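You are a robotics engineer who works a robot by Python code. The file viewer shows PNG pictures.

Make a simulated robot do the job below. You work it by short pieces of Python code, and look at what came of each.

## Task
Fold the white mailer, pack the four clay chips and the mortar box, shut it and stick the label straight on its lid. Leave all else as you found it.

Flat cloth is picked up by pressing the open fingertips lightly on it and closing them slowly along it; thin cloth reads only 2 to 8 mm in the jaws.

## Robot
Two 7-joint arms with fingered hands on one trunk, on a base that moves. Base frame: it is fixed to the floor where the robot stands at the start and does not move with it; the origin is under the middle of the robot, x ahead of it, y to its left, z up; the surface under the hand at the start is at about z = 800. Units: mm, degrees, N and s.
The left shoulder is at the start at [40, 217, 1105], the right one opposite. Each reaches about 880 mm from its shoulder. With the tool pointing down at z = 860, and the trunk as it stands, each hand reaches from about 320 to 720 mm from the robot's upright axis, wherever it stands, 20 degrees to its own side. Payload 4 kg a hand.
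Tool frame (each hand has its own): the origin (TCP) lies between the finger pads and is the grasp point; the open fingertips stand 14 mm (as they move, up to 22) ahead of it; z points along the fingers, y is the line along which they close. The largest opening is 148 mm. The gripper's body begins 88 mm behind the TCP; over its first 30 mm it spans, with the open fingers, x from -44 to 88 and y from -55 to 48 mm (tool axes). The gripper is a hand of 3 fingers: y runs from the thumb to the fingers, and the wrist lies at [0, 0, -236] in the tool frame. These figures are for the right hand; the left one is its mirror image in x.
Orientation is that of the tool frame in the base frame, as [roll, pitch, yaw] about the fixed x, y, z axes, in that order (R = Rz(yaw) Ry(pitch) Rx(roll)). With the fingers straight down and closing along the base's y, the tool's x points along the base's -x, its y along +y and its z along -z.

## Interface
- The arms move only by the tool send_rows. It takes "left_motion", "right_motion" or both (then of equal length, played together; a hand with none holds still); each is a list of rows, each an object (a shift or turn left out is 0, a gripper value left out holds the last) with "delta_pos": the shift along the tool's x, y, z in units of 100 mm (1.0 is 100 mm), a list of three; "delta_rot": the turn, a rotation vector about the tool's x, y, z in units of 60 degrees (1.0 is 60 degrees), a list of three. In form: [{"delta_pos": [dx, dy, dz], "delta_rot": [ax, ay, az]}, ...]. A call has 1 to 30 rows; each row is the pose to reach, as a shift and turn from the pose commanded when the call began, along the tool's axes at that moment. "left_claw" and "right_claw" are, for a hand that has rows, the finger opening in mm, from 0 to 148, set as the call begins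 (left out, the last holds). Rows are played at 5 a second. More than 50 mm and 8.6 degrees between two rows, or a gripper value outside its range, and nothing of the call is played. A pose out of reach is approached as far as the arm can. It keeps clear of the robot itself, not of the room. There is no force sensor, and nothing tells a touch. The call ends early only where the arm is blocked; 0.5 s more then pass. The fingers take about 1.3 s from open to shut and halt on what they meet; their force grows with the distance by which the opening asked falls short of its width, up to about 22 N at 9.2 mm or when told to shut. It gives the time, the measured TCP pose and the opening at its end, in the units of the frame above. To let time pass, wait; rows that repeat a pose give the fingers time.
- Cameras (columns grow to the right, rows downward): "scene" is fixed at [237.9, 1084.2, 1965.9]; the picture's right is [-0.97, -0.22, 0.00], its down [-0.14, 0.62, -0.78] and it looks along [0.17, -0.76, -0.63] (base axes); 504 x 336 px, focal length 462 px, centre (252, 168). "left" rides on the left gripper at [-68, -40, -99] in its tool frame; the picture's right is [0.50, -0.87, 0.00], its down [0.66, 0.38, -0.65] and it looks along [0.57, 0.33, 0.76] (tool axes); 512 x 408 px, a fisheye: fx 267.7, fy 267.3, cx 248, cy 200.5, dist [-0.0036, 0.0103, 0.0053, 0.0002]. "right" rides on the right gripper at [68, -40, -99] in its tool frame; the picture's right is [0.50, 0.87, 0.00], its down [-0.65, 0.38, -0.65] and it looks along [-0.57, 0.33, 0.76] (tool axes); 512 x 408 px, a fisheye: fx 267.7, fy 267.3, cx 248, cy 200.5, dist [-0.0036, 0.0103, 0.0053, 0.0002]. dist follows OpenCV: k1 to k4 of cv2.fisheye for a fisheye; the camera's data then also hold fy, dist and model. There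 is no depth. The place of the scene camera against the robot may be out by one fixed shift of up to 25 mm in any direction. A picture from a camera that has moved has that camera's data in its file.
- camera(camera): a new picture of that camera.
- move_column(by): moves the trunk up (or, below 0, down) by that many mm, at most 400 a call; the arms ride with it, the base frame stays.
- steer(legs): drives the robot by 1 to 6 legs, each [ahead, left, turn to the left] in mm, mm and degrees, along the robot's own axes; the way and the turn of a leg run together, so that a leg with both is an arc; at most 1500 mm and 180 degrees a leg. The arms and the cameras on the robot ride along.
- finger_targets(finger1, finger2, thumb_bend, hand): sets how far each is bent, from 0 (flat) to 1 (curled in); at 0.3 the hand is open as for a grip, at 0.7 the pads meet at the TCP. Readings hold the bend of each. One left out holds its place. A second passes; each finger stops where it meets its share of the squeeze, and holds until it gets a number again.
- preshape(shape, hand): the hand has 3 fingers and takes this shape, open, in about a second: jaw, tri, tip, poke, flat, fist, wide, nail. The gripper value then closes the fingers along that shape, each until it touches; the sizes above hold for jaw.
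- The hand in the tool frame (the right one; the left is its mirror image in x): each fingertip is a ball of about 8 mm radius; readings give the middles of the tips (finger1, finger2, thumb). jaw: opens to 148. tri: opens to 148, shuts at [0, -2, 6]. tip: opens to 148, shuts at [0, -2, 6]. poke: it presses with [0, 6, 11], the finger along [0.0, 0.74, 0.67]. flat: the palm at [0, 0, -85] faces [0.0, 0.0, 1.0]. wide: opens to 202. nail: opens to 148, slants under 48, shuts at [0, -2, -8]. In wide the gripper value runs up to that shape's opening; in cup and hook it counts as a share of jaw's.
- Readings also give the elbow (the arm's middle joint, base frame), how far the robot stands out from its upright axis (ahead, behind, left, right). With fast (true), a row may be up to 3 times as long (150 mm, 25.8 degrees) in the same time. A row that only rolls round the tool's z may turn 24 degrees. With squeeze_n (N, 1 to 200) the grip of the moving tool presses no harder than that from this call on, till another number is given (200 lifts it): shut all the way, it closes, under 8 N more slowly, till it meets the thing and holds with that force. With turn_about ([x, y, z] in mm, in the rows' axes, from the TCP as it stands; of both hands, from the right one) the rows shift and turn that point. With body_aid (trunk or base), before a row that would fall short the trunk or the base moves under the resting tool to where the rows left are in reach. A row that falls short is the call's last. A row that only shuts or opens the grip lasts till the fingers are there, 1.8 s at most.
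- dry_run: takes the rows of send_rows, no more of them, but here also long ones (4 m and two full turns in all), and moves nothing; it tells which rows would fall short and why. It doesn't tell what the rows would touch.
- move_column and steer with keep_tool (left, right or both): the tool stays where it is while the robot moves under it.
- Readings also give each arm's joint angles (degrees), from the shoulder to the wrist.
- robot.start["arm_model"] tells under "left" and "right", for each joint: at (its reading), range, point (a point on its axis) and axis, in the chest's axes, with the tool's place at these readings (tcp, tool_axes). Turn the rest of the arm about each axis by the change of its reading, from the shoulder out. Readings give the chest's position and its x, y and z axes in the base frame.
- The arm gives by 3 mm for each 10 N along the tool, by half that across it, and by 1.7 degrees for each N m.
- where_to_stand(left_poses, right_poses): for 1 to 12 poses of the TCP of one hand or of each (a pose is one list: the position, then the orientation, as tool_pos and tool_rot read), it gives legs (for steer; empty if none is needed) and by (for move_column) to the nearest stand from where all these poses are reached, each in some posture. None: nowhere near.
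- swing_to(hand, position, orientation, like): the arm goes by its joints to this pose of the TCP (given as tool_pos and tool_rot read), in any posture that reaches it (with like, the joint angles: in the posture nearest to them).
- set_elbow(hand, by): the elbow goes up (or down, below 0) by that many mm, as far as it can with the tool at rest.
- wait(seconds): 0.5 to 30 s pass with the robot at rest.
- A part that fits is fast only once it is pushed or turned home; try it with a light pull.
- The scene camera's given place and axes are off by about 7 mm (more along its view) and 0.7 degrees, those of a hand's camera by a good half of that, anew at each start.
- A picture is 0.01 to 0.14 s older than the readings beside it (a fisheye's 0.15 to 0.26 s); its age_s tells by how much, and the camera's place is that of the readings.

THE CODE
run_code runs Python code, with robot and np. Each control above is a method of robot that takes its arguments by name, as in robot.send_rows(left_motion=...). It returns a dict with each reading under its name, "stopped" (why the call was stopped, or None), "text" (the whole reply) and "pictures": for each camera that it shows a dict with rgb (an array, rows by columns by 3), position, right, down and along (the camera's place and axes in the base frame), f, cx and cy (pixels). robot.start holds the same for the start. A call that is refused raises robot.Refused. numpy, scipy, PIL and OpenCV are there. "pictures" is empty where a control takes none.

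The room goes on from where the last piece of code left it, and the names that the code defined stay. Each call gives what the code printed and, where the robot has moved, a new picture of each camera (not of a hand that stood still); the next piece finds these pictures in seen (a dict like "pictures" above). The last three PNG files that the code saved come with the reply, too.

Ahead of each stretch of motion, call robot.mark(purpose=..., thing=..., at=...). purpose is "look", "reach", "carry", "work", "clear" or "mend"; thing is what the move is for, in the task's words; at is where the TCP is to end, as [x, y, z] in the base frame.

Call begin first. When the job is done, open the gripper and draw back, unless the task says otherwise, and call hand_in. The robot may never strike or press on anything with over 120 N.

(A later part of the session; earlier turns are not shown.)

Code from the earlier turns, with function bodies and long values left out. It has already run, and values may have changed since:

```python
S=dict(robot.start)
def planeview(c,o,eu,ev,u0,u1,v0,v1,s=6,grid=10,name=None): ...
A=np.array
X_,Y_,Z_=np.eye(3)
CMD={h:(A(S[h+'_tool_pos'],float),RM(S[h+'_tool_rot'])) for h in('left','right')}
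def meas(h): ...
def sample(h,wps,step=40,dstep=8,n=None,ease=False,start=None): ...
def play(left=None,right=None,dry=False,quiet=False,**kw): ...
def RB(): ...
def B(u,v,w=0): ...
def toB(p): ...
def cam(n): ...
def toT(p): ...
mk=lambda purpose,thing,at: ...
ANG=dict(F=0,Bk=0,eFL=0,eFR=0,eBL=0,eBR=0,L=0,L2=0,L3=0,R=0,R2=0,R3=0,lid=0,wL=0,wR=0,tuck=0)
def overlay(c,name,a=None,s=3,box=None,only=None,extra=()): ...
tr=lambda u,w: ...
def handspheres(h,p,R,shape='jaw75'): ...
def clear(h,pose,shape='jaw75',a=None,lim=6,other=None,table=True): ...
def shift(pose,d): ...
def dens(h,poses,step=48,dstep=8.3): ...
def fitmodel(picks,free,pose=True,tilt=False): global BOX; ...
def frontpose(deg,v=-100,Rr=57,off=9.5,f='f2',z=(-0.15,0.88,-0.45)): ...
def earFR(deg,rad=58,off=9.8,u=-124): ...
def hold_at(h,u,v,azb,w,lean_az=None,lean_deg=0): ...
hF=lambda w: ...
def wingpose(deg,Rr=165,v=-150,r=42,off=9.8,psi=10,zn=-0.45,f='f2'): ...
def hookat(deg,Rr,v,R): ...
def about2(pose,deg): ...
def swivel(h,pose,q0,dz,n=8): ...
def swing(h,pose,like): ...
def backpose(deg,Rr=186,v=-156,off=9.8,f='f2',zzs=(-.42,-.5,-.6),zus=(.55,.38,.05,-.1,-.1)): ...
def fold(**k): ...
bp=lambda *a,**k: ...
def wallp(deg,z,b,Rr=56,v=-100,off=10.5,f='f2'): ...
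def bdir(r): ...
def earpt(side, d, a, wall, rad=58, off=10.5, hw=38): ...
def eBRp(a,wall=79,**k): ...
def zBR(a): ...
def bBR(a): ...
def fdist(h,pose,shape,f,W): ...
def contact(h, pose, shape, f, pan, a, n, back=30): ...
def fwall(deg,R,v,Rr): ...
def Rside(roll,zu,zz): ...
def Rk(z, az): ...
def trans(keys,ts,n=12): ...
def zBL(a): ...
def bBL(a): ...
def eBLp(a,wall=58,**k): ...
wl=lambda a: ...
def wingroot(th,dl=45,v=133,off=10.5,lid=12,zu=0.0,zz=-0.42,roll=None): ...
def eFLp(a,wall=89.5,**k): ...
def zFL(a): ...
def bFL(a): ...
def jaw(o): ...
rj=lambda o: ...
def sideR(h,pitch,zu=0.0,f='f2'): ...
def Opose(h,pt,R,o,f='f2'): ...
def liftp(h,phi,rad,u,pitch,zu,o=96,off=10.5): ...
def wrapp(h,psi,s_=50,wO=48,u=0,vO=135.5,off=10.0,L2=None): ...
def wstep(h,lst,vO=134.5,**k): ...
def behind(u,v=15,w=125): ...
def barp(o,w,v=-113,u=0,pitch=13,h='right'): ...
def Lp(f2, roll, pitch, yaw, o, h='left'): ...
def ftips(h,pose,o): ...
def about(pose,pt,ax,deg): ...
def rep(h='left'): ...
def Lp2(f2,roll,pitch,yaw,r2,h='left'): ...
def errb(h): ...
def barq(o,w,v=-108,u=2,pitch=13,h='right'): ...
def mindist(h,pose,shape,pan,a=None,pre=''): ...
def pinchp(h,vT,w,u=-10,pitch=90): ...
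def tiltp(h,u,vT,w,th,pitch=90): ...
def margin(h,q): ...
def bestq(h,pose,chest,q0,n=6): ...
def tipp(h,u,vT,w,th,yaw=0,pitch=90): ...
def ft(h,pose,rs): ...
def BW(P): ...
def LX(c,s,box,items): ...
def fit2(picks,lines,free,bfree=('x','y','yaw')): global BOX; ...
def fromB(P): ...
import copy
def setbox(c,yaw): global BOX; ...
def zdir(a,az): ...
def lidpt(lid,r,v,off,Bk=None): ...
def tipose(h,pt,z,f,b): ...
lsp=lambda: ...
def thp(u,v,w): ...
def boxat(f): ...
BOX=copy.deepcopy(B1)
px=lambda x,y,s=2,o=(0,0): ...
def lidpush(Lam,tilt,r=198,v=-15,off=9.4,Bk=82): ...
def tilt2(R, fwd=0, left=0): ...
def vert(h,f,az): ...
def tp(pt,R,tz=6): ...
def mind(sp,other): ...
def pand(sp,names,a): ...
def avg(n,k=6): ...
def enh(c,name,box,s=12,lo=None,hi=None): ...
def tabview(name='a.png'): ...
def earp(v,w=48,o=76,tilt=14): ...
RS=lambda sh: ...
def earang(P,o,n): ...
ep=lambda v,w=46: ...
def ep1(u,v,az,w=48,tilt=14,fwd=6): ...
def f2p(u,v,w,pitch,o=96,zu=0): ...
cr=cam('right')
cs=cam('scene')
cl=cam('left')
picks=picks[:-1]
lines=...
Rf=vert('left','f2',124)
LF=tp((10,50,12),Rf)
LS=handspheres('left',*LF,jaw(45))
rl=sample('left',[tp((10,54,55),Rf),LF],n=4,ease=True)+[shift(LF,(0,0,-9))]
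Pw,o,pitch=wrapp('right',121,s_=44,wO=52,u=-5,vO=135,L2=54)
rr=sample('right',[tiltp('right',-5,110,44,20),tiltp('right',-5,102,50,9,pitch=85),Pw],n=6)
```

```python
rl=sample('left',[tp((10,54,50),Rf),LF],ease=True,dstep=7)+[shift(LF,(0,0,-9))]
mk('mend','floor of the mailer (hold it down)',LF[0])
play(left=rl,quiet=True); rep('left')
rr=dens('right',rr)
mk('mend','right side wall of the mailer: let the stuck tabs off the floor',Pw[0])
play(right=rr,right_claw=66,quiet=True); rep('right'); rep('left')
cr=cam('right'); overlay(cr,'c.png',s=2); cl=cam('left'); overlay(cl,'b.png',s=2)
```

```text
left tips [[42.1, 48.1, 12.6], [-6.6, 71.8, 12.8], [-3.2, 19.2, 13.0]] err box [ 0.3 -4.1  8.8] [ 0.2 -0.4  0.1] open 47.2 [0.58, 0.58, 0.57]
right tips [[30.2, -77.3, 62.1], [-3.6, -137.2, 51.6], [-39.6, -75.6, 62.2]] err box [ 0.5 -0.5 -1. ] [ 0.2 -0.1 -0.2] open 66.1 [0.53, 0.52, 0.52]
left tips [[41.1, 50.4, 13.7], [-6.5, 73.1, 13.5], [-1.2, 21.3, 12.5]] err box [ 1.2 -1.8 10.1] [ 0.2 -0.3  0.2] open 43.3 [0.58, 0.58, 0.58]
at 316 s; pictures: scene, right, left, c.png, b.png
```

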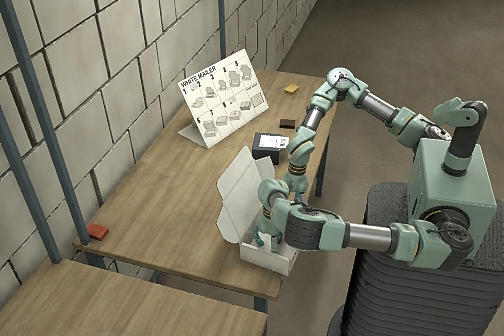

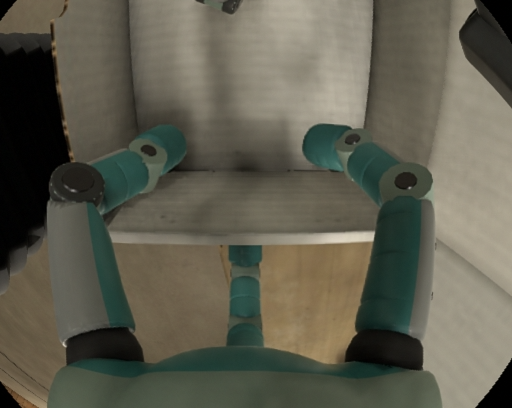

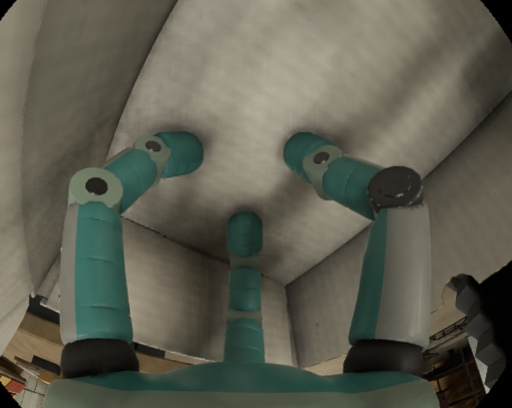

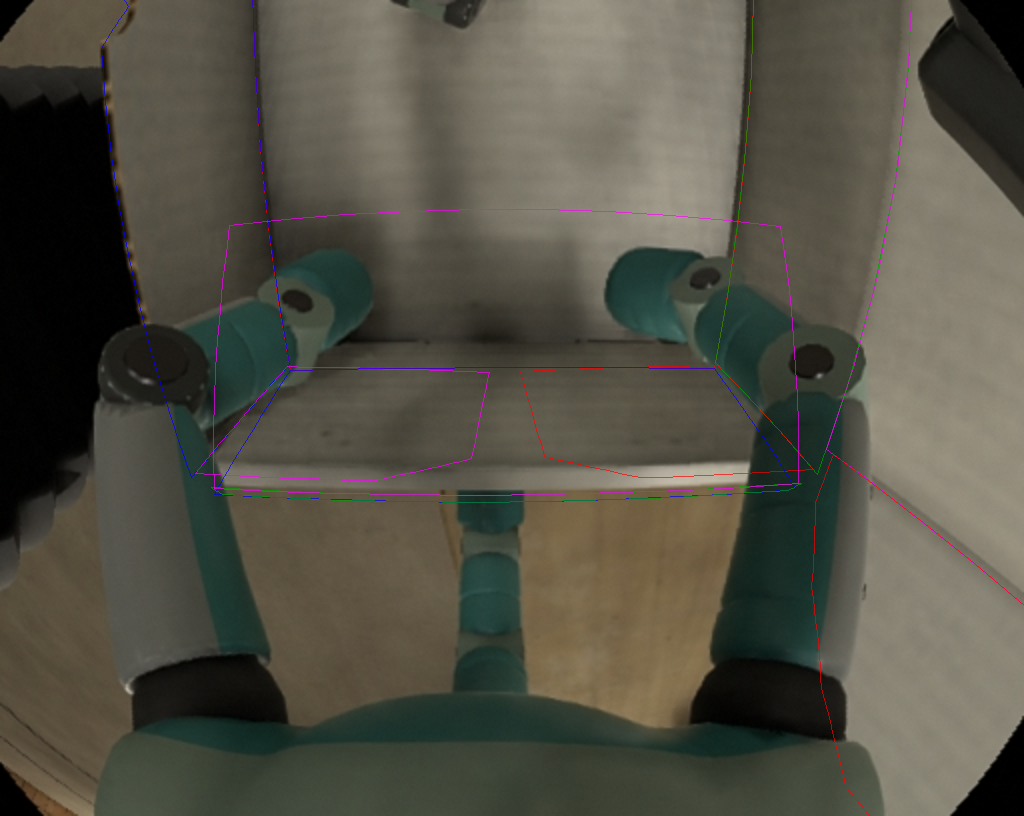

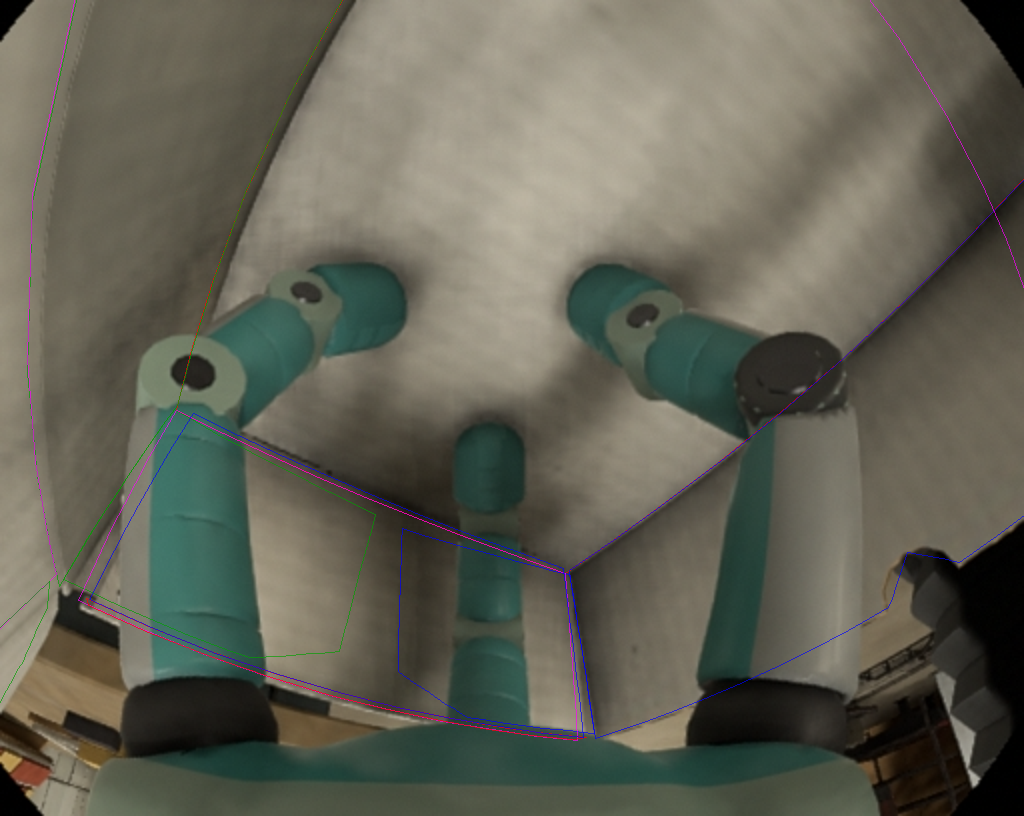

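```python
cr=avg('right',4); print(toB(cr['position']))
planeview(cr,B(0,0,1.5),RB()@X_,RB()@Y_,-90,90,-140,-90,s=6,grid=10,name='a.png')
enh(cr,'b.png',(160,155,340,190),6)
planeview(cr,B(0,0,75),RB()@X_,RB()@Y_,-90,90,-140,-100,s=6,grid=5,name='c.png')
```

```text
[ -4.3 -39.2 177.1]
at 316 s; pictures: a.png, b.png, c.png
```

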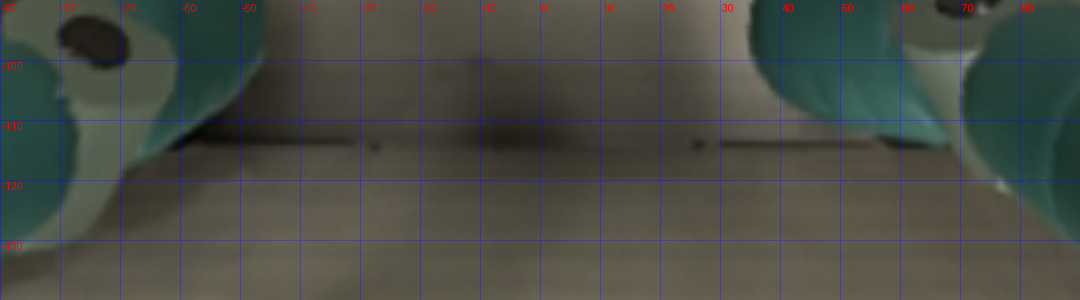

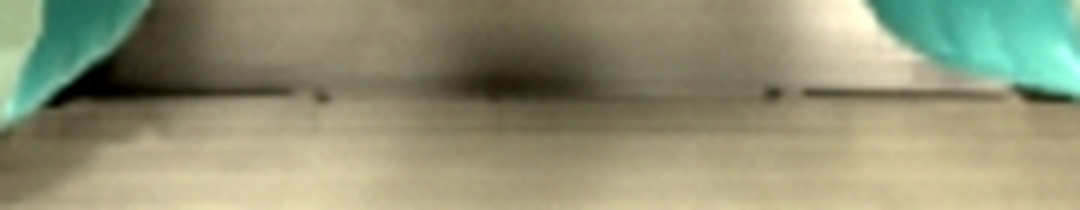

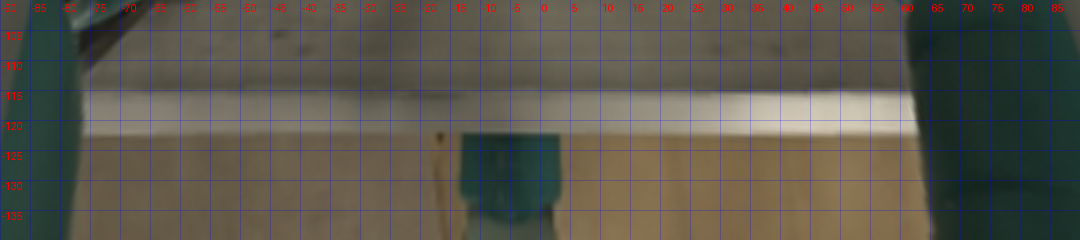

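```python
setbox(B(0,3.3,0),-12.2); ANG.update(R=90,R2=72,R3=107); LS=handspheres('left',*meas('left'),jaw(45))
Rt=tilt2(vert('right','f2',270),0,-5)
W=[shift(CMD['right'],RB()@A([0,-4,26])),tp((10,-114,104),tilt2(vert('right','f2',270),0,3)),tp((18,-122,99),Rt)]
rows=sample('right',W,ease=True,step=25)
for i,P in enumerate(rows): print(toB(P[0]),clear('right',P,jaw(max(0,66-10*i)),lim=6,other=LS))
mk('reach','top of the right side wall of the mailer',rows[-1][0])
play(right=rows[:2],quiet=True)
play(right=rows[2:]+rows[-1:],right_claw=0,quiet=True); rep('right')
cr=cam('right'); overlay(cr,'c.png',s=2)
planeview(cr,B(0,0,1.5),RB()@X_,RB()@Y_,-90,90,-140,-90,s=6,grid=10,name='a.png')
```

```text
[  -4.6 -102.2   76.8] 
[  -2.1 -106.2   94.6] 
[   8.9 -113.6  108.6] cam/o_wrist:12
[  15.5 -119.3  106.5] cam/o_wrist:9
[  18.  -121.5  105. ] cam/o_wrist:9 cam/o_body:14
right tips [[41.3, -108.4, 98.4], [18.1, -150.9, 102.2], [-3.4, -109.6, 98.1]] err box [ 0.6 -0.1  0.1] [ 0.1 -0.1  0. ] open 38.2 [0.6, 0.59, 0.6]
at 319 s; pictures: scene, right, c.png, a.png
```

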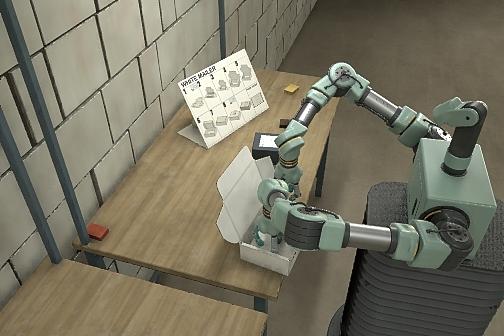

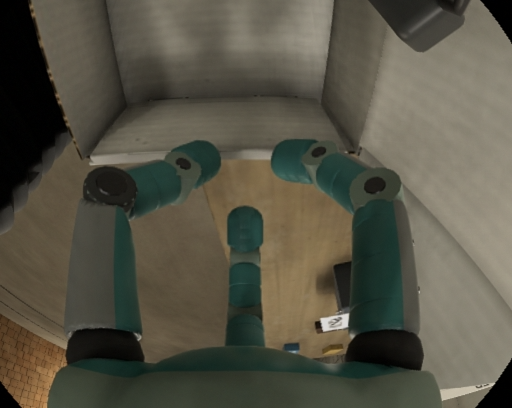

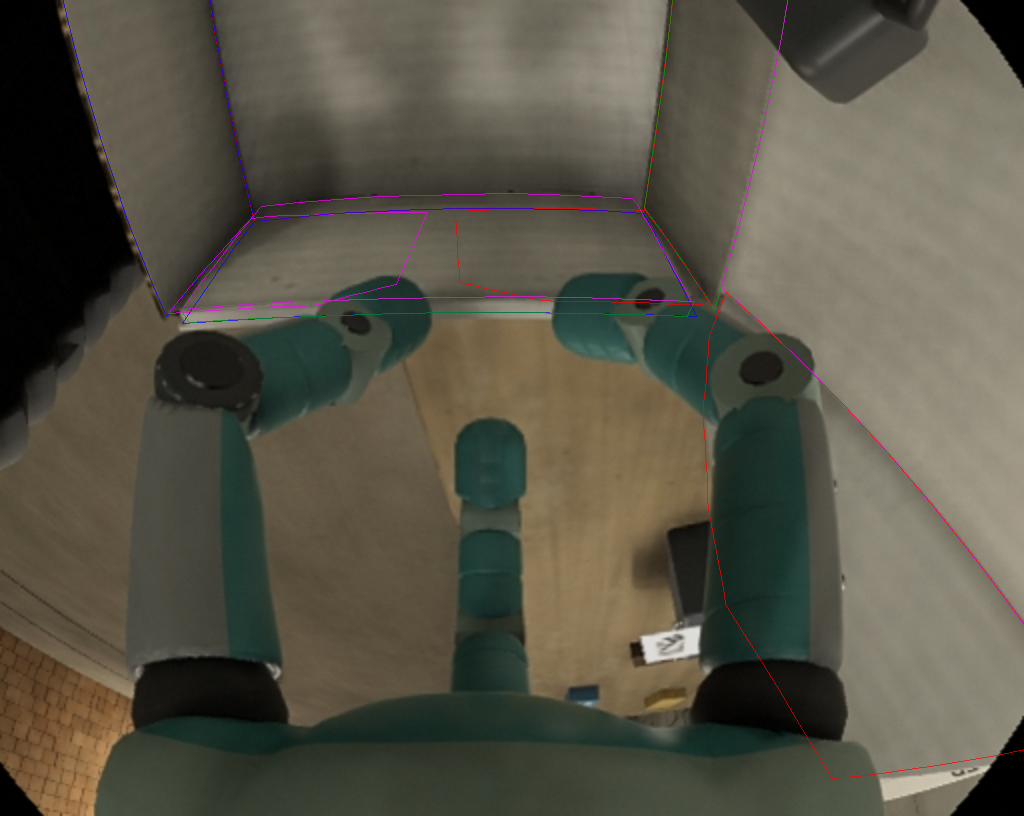

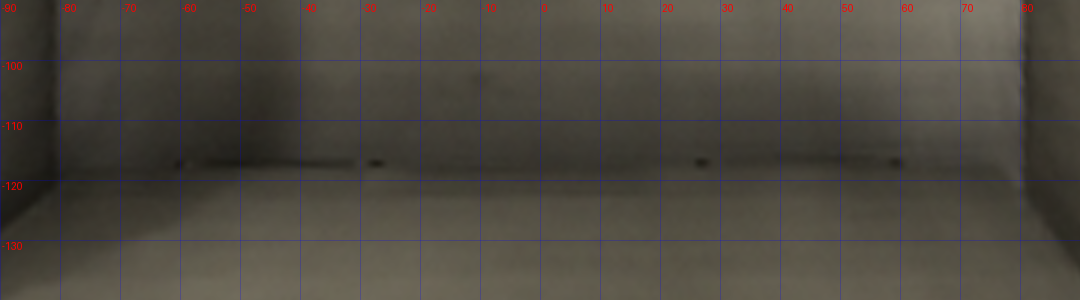

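```python
P0=tp((18,-122,95),Rt)
play(right=[shift(P0,(0,0,3)),P0],right_claw=0,quiet=True); rep('right')
cr=avg('right',3); overlay(cr,'c.png',s=2); print(toB(cr['position']))
planeview(cr,B(0,-118,0),RB()@X_,Z_,-90,90,-12,95,s=6,grid=10,name='a.png')
```

```text
right tips [[25.9, -119.5, 95.2], [20.2, -128.6, 98.1], [15.3, -120.2, 95.6]] err box [1.6 0.2 0.8] [ 0.  -0.2  0.1] open 0.0 [0.7, 0.7, 0.7]
[ 20.8 -32.5 194.9]
at 321 s; pictures: scene, right, c.png, a.png
```

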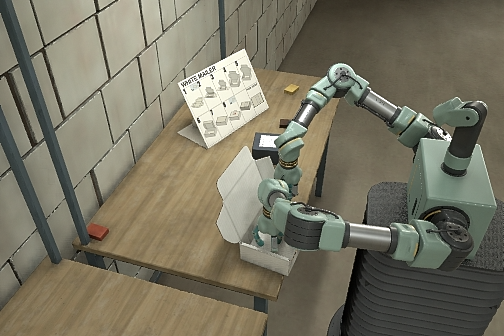

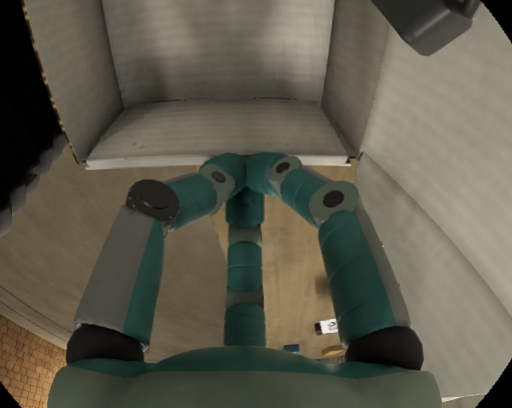

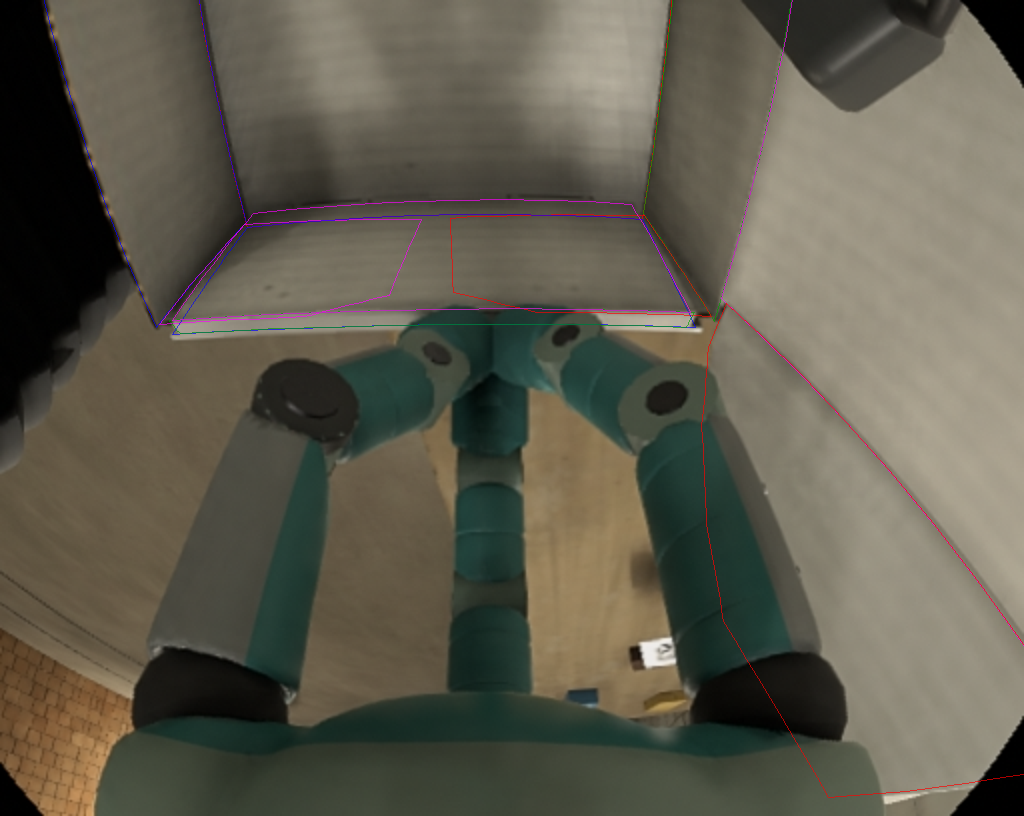

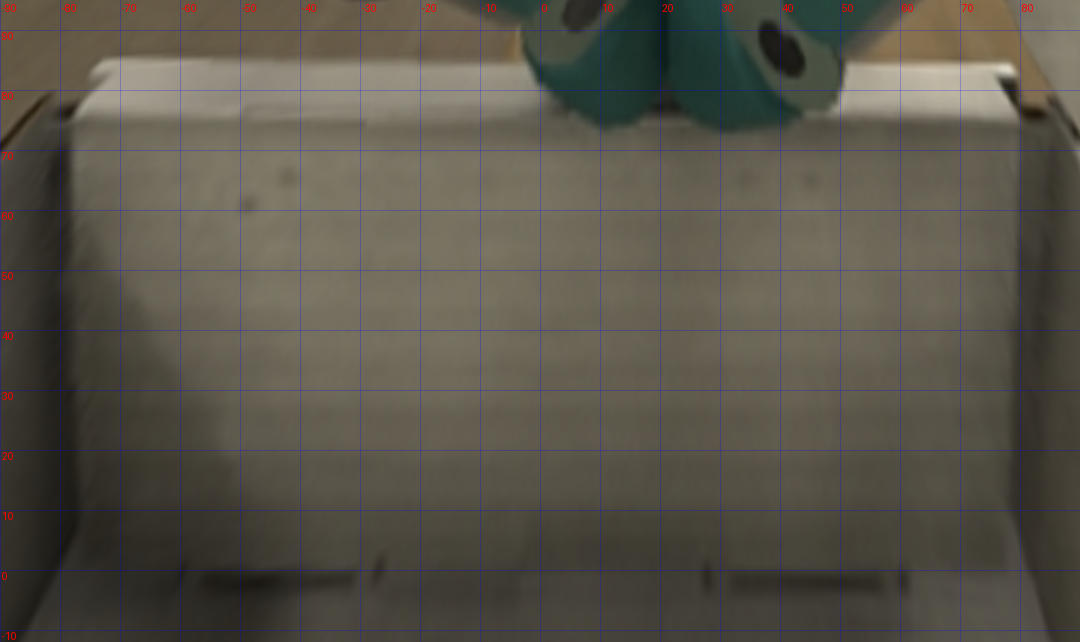

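```python
P0=shift(CMD['right'],RB()@A([0,1.3,0])); e0=errb('right')
mk('work','top of the right side wall: press the tabs home',shift(P0,(0,0,-27))[0])
play(right=[shift(P0,(0,0,-d)) for d in (8,14,21,27)],quiet=True); rep('right'); rep('left'); print('F~',(errb('right')-e0)[2]*3.3)
cr=avg('right',3); planeview(cr,B(0,-118,0),RB()@X_,Z_,-90,90,-12,95,s=6,grid=10,name='a.png')
```

```text
right tips [[25.6, -118.4, 85.4], [18.6, -126.3, 85.8], [15.9, -117.1, 85.0]] err box [ 1.3  2.3 16.5] [ 0.4 -0.7 -0.1] open 0.0 [0.71, 0.7, 0.7]
left tips [[40.3, 46.5, 11.5], [-8.1, 68.6, 11.8], [-3.4, 16.6, 10.3]] err box [-0.9 -4.   8.2] [ 0.3 -0.4  0.3] open 44.2 [0.57, 0.58, 0.58]
F~ 51.810000000000144
at 322 s; pictures: scene, right, a.png
```

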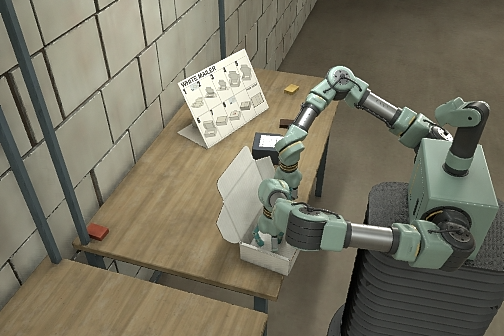

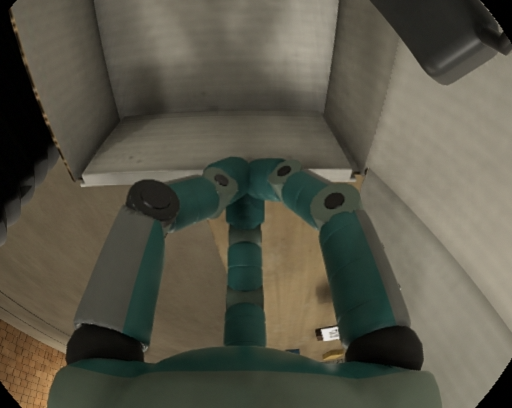

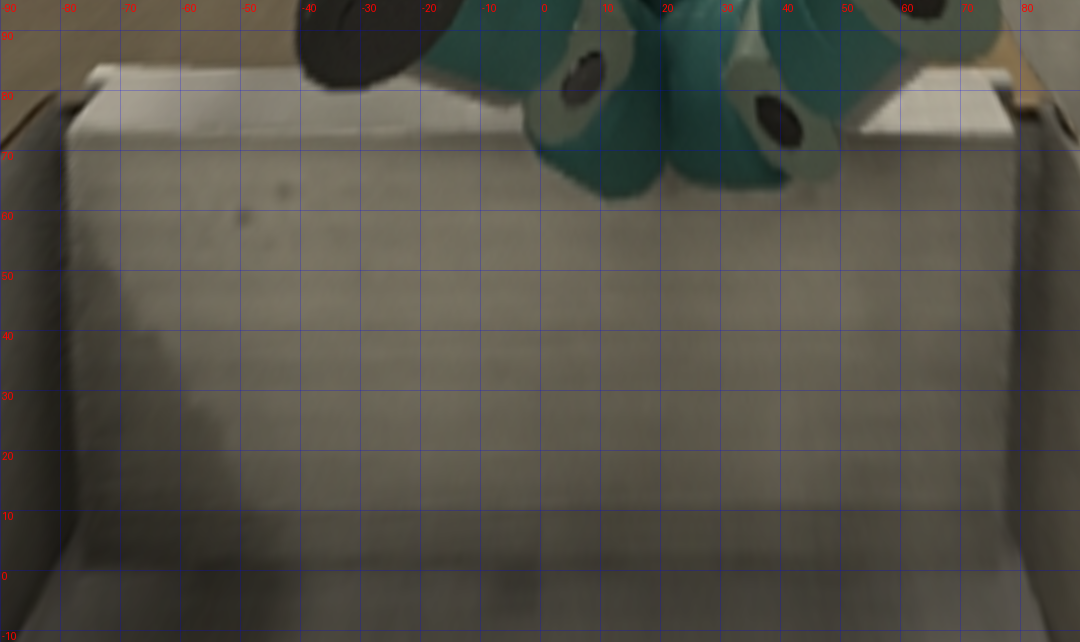

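```python
play(right=[shift(P0,(0,0,-30))],quiet=True); rep('right'); print('F~',(errb('right')-e0)[2]*3.3)
mk('clear','right side wall of the mailer',P0[0])
play(right=[shift(P0,(0,0,-d)) for d in (15,0)],quiet=True); rep('right')
cr=avg('right',3); planeview(cr,B(0,-118,0),RB()@X_,Z_,-90,90,-12,95,s=6,grid=10,name='a.png')
cl=avg('left',3); print(toB(cl['position'])); planeview(cl,B(0,118,0),RB()@X_,Z_,-90,90,-12,95,s=6,grid=10,name='b.png')
```

```text
right tips [[25.6, -118.3, 85.2], [18.6, -126.2, 85.6], [15.9, -117.0, 84.8]] err box [ 1.2  2.4 19.3] [ 0.5 -0.8 -0.1] open 0.0 [0.71, 0.7, 0.7]
F~ 61.05
right tips [[25.8, -120.3, 93.7], [19.3, -128.8, 95.0], [16.1, -120.4, 93.6]] err box [ 1.7 -0.8 -1.3] [-0.  -0.1  0.1] open 0.0 [0.71, 0.7, 0.7]
[ 52.2 -23.7 115.4]
at 324 s; pictures: scene, right, a.png, b.png
```

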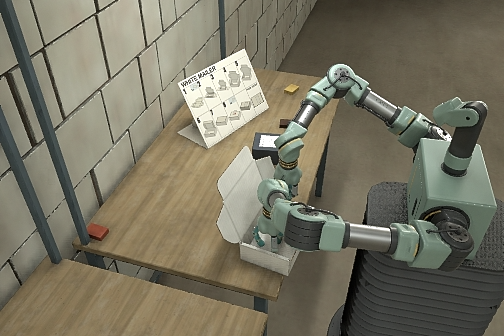

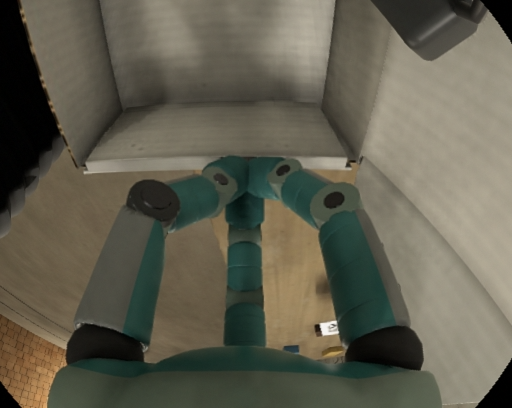

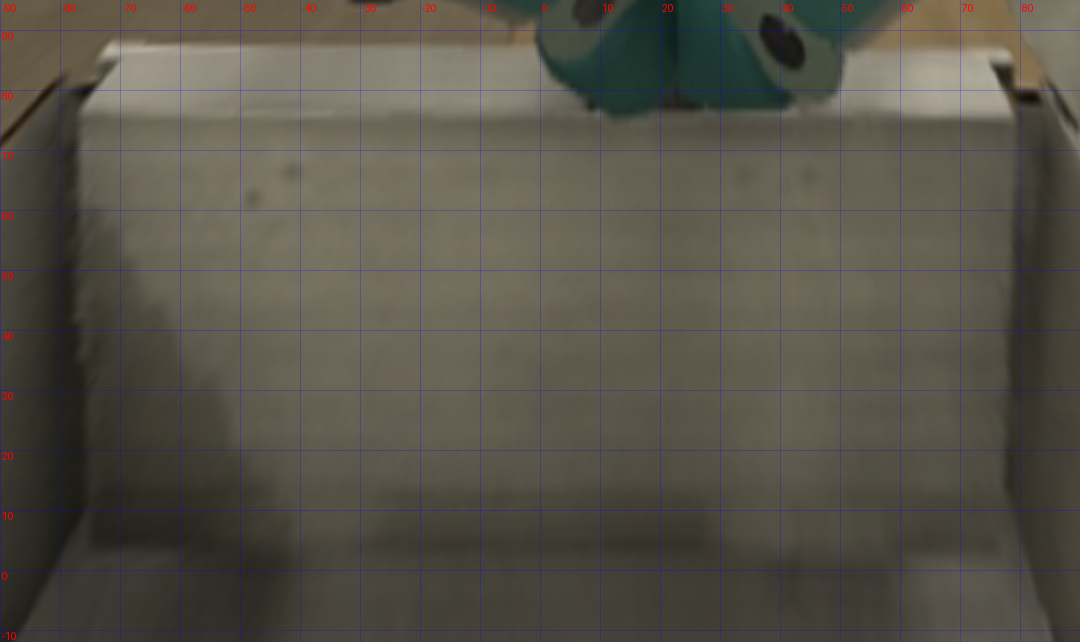

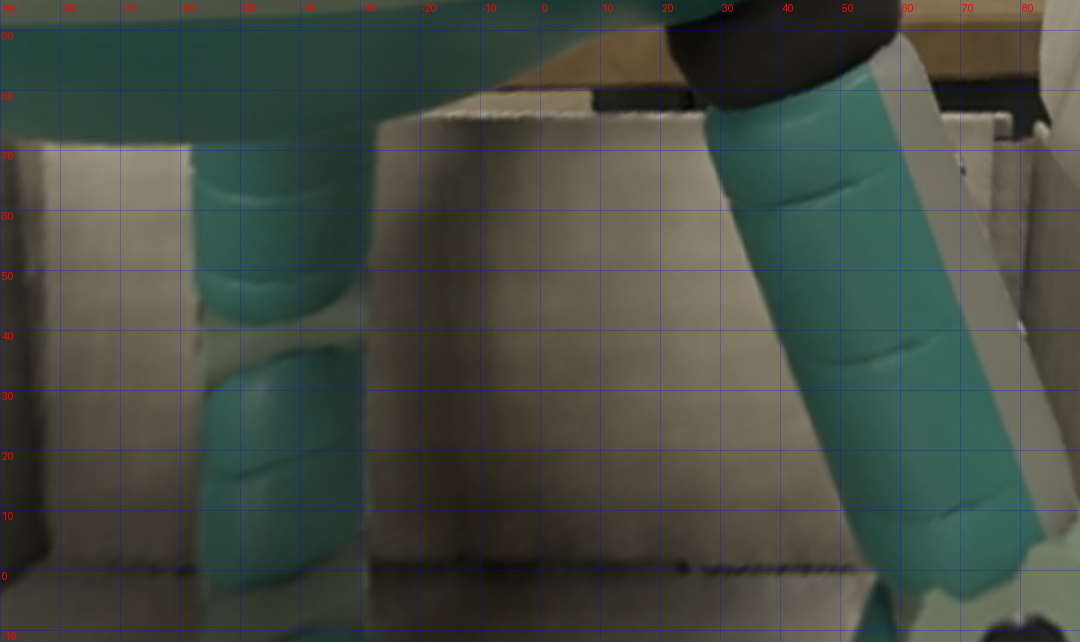

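```python
ANG.update(R2=88,R3=92,L2=76,L3=104)
B0=copy.deepcopy(BOX); Lc=CMD['left']; print(toB(Lc[0]),errb('left'))
Lrel=(toB(Lc[0])+A([0,-2,5.5]),RB().T@Lc[1])
Rup=[tp((15,-135,135),Rt),tp((0,-200,190),vert('right','f2',265))]
rr=sample('right',Rup,ease=True)
rl=[fromB(Lrel)]*2
for f in (0.15,0.45,0.8,1):
    setbox(B0['c']+f*A([66,-14,0]),B0['yaw']+f*7); rl.append(fromB(Lrel))
B1=copy.deepcopy(BOX); print(toT(BOX['c'])); BOX=B0
r=play(left=rl,right=rr,dry=True)
if 'every row is in reach' in r['text']:
    mk('work','white mailer: slide it fully onto the table',rl[-1][0])
    play(left=rl,right=rr,right_claw=110,quiet=True); BOX=B1; rep('left'); rep('right')
    cr=cam('right'); overlay(cr,'c.png',s=2); cl=cam('left'); overlay(cl,'b.png',s=2); cs=cam('scene'); overlay(cs,'a.png',s=6,box=(195,120,345,285))
```

```text
[ 9.8 46.7  9. ] [-0.7 -3.7  7.8]
[-152.2   32.4    0. ]
every row is in reach
left fingertips at the last pose, as now bent (base frame): [[487.0, 61.0, 811.0], [442.0, 88.0, 810.0], [441.0, 35.0, 810.0]]
right fingertips at the last pose, as now bent (base frame): [[343.0, -163.0, 989.0], [335.0, -169.0, 990.0], [334.0, -159.0, 989.0]]
left tips [[38.8, 45.1, 12.1], [-8.2, 68.9, 12.4], [-4.7, 17.4, 12.3]] err box [-1.8 -0.8  3.7] [ 0.  -0.4 -0.1] open 45.0 [0.58, 0.58, 0.58]
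right tips [[-30.3, -171.3, 189.3], [-104.7, -252.6, 188.6], [-137.6, -150.0, 188.7]] err box [ 0.9 -1.1 -1.2] [-0.1 -0.3  0.2] open 109.1 [0.4, 0.4, 0.41]
at 326 s; pictures: scene, right, left, c.png, b.png, a.png
```

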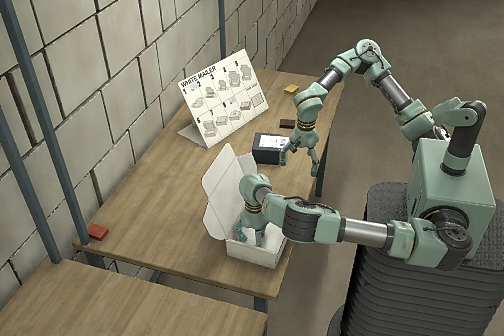

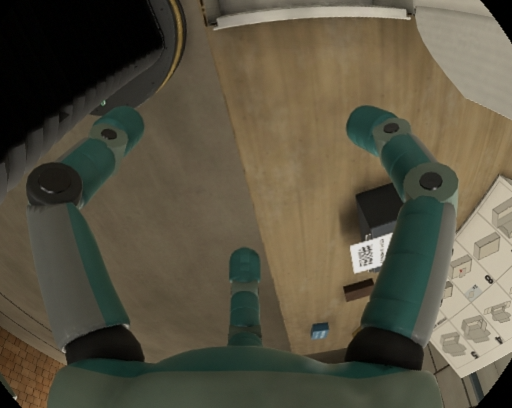

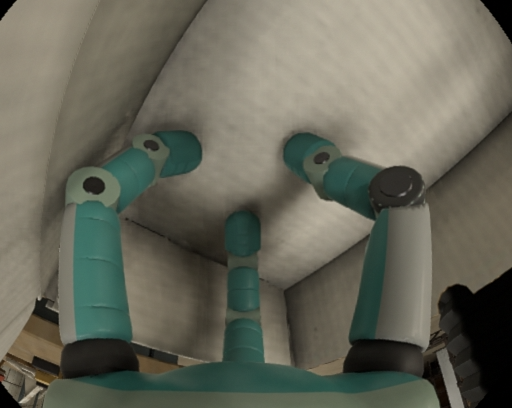

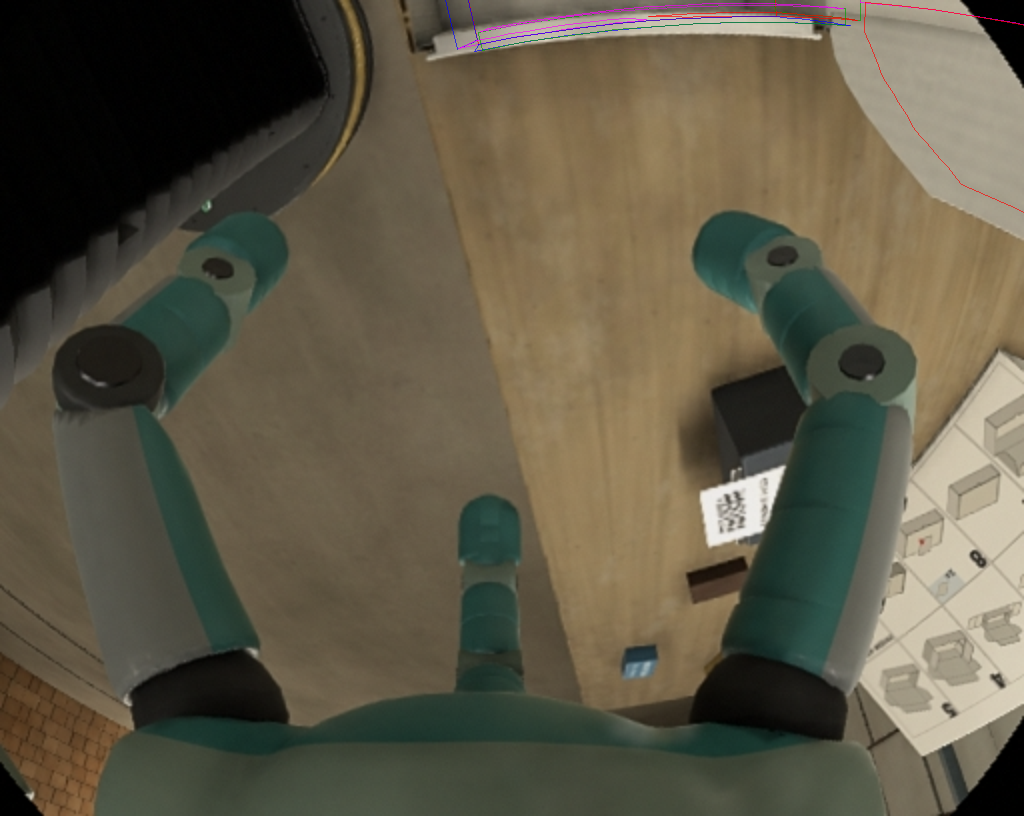

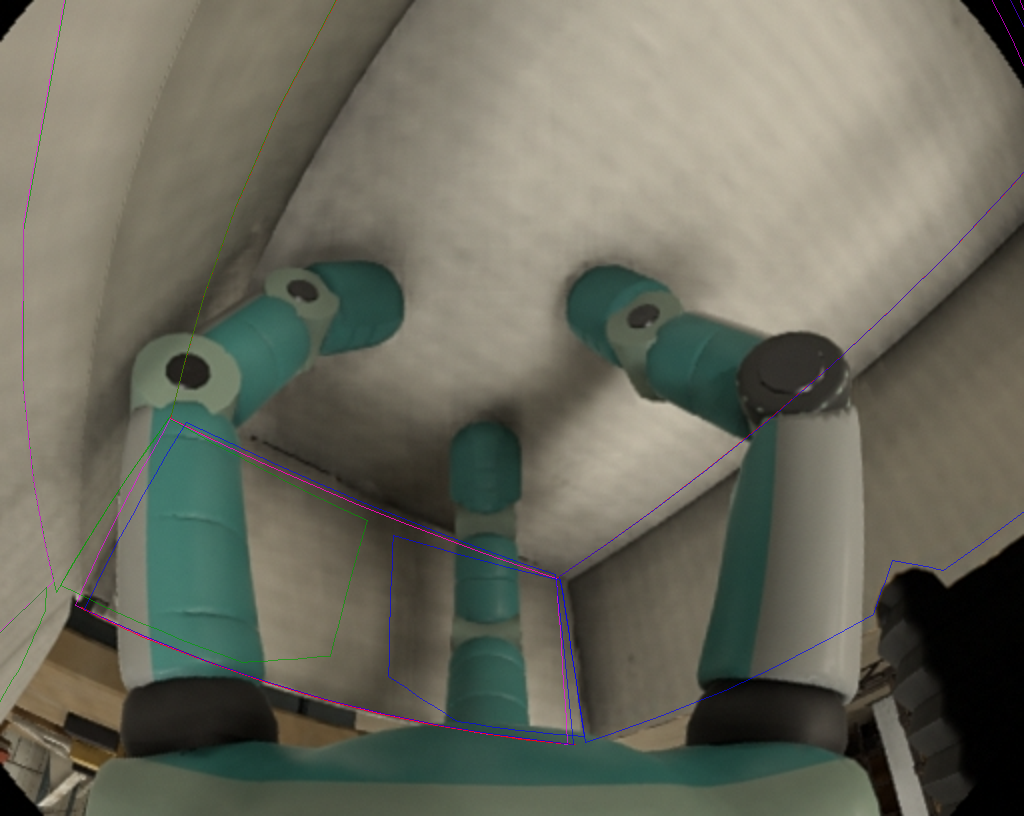

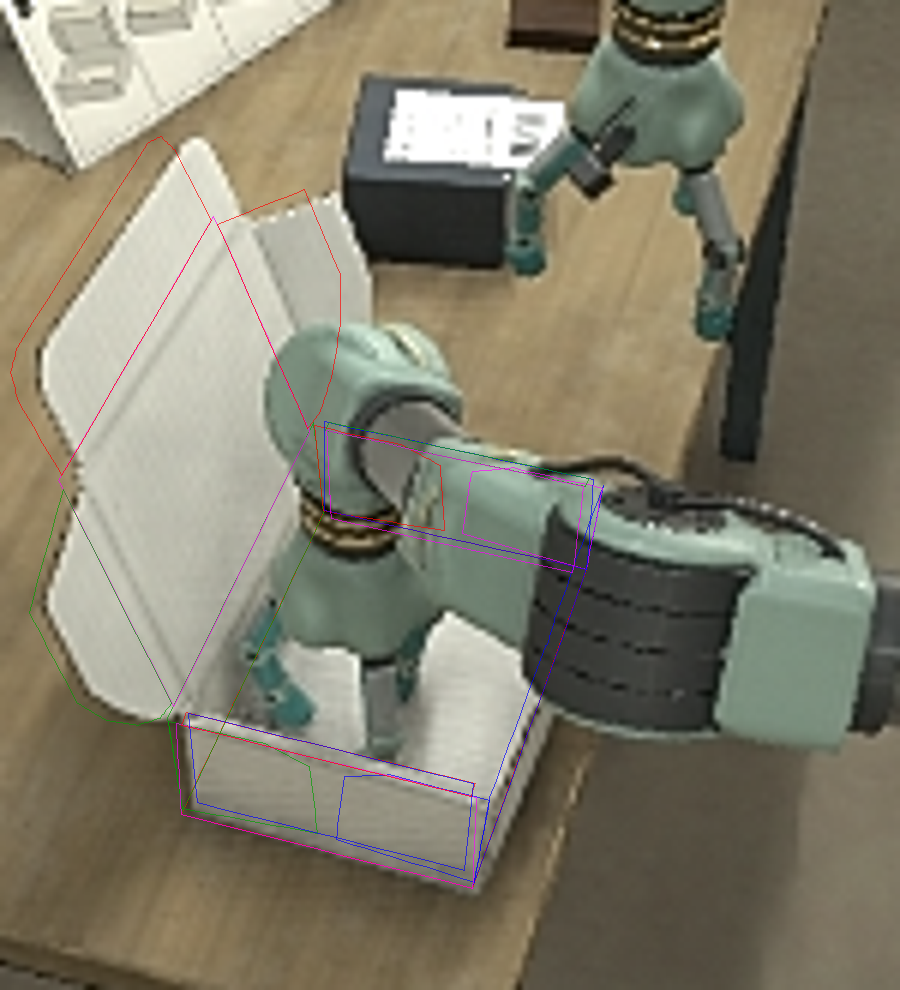

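```python
setbox(B(-10,0,0),-8)
picks=[(cr,'R',(-82,-197.5),px(427,60)),(cr,'R',(82,-197.5),px(821,38)),(cl,'base',(-82,118),px(567,581)),(cs,'base',(-82,125),px(478,892,6,(195,120)))]
lines=[(cl,'base',((82,-122),(82,122)),px(380,45)),(cl,'base',((82,-122),(82,122)),px(285,210)),(cl,'base',((-82,-122),(-82,122)),px(950,295)),(cl,'base',((-82,-122),(-82,122)),px(680,510)),(cl,'base',((-82,117.5),(82,117.5)),px(380,497))]
fit2(picks,lines,[])
Lt=tilt2(vert('left','f2',90),0,5)
W=[shift(CMD['left'],RB()@A([-6,0,40])),tp((12,62,90),tilt2(vert('left','f2',108),0,0)),tp((12,105,108),tilt2(vert('left','f2',95),0,3)),tp((12,122,97),Lt)]
rows=sample('left',W,ease=True,step=35)
for i,P in enumerate(rows): print(toB(P[0]),clear('left',P,jaw(max(0,45-8*i)),lim=6))
overlay(cr,'c.png',s=2); overlay(cl,'b.png',s=2)
play(left=rows+[shift(rows[-1],(0,0,-30))],dry=True)
```

```text
c [431.4  19.2] T [-164.9   30.9] {'yaw': -8.0} {}
res [1.7 2.8 4.7 1. ] [-0.3 -1.9  0.5  0.5 -0.8]
[17.2 47.4 34.8] f11/Bk:1 f11/lid:1
[13.9 49.9 61.7] 
[13.  55.9 78.8] 
[12.  62.  95.9] 
[ 12.   86.9 106.5] 
[ 12.  111.7 109.4] 
[ 12.  121.5 103. ] 
every row is in reach
left fingertips at the last pose, as now bent (base frame): [[483.0, 118.0, 867.0], [464.0, 167.0, 871.0], [431.0, 126.0, 867.0]]
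at 326 s; pictures: scene, c.png, b.png
```

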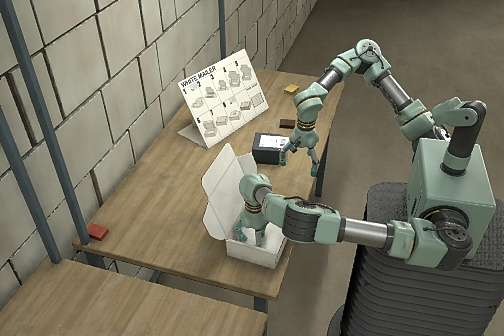

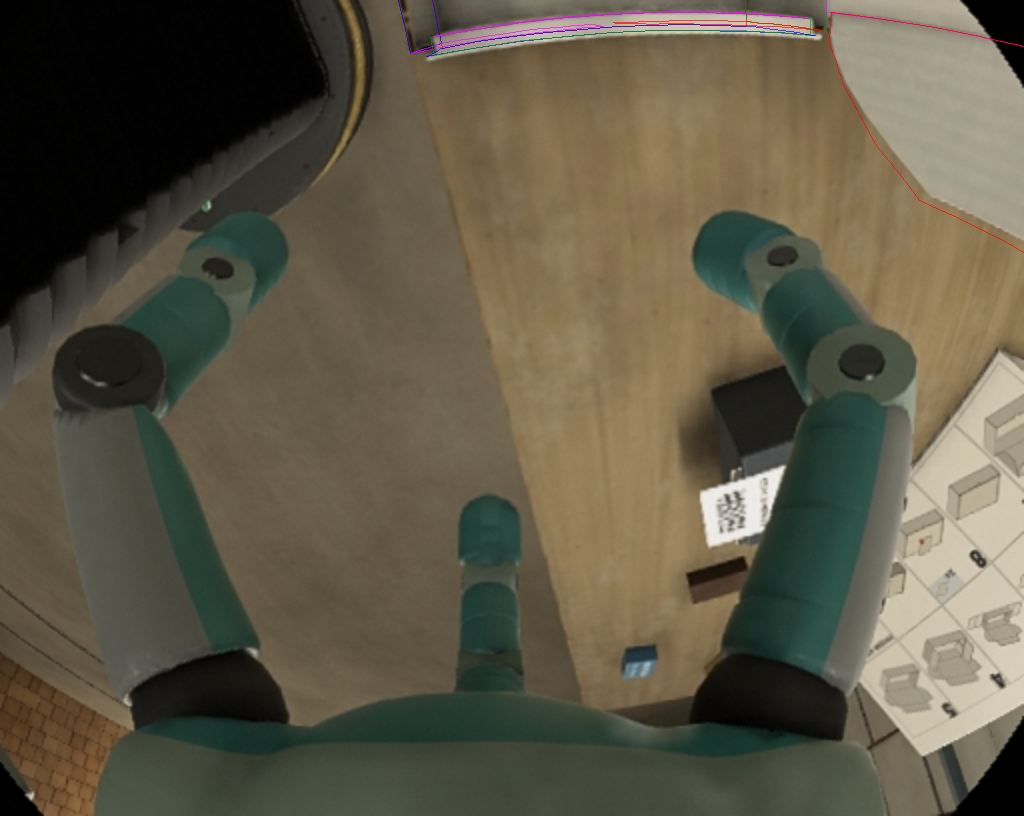

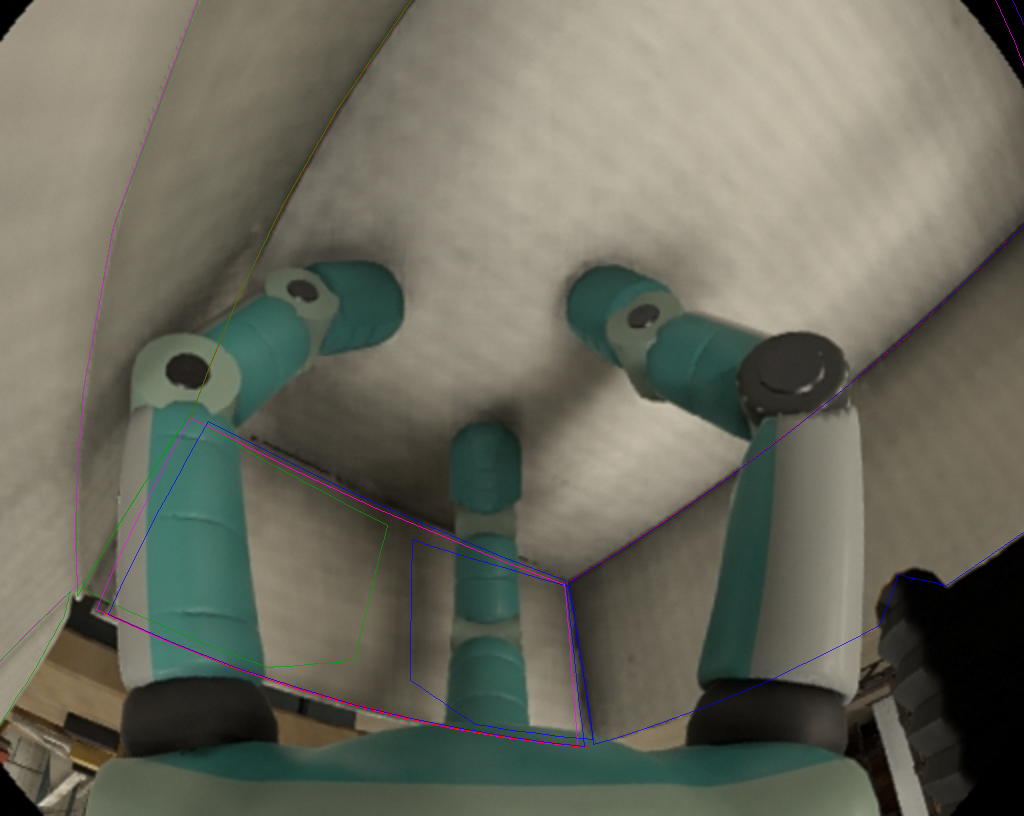

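```python
mk('reach','top of the left side wall of the mailer',rows[-1][0])
play(left=rows[:2],quiet=True)
play(left=rows[2:],left_claw=0,quiet=True); rep('left')
if S['left_opening']>3: play(left=[shift(rows[-1],(0,0,-1))],left_claw=0,quiet=True); rep('left')
cl=avg('left',3); overlay(cl,'b.png',s=2); print(toB(cl['position']))
planeview(cl,B(0,118,0),RB()@X_,Z_,-90,90,-12,95,s=6,grid=10,name='a.png')
```

```text
left tips [[23.1, 115.8, 96.5], [13.4, 135.1, 97.8], [4.4, 116.8, 96.9]] err box [ 0.4 -0.7  0.3] [-0.  -0.  -0.2] open 6.6 [0.68, 0.67, 0.69]
left tips [[16.6, 117.3, 97.2], [11.2, 126.6, 99.6], [5.8, 116.9, 98.2]] err box [-1.2 -2.7  2.4] [-0.  -0.  -0.2] open 0.0 [0.7, 0.7, 0.7]
[  7.3  30.  193.4]
at 330 s; pictures: scene, left, b.png, a.png
```

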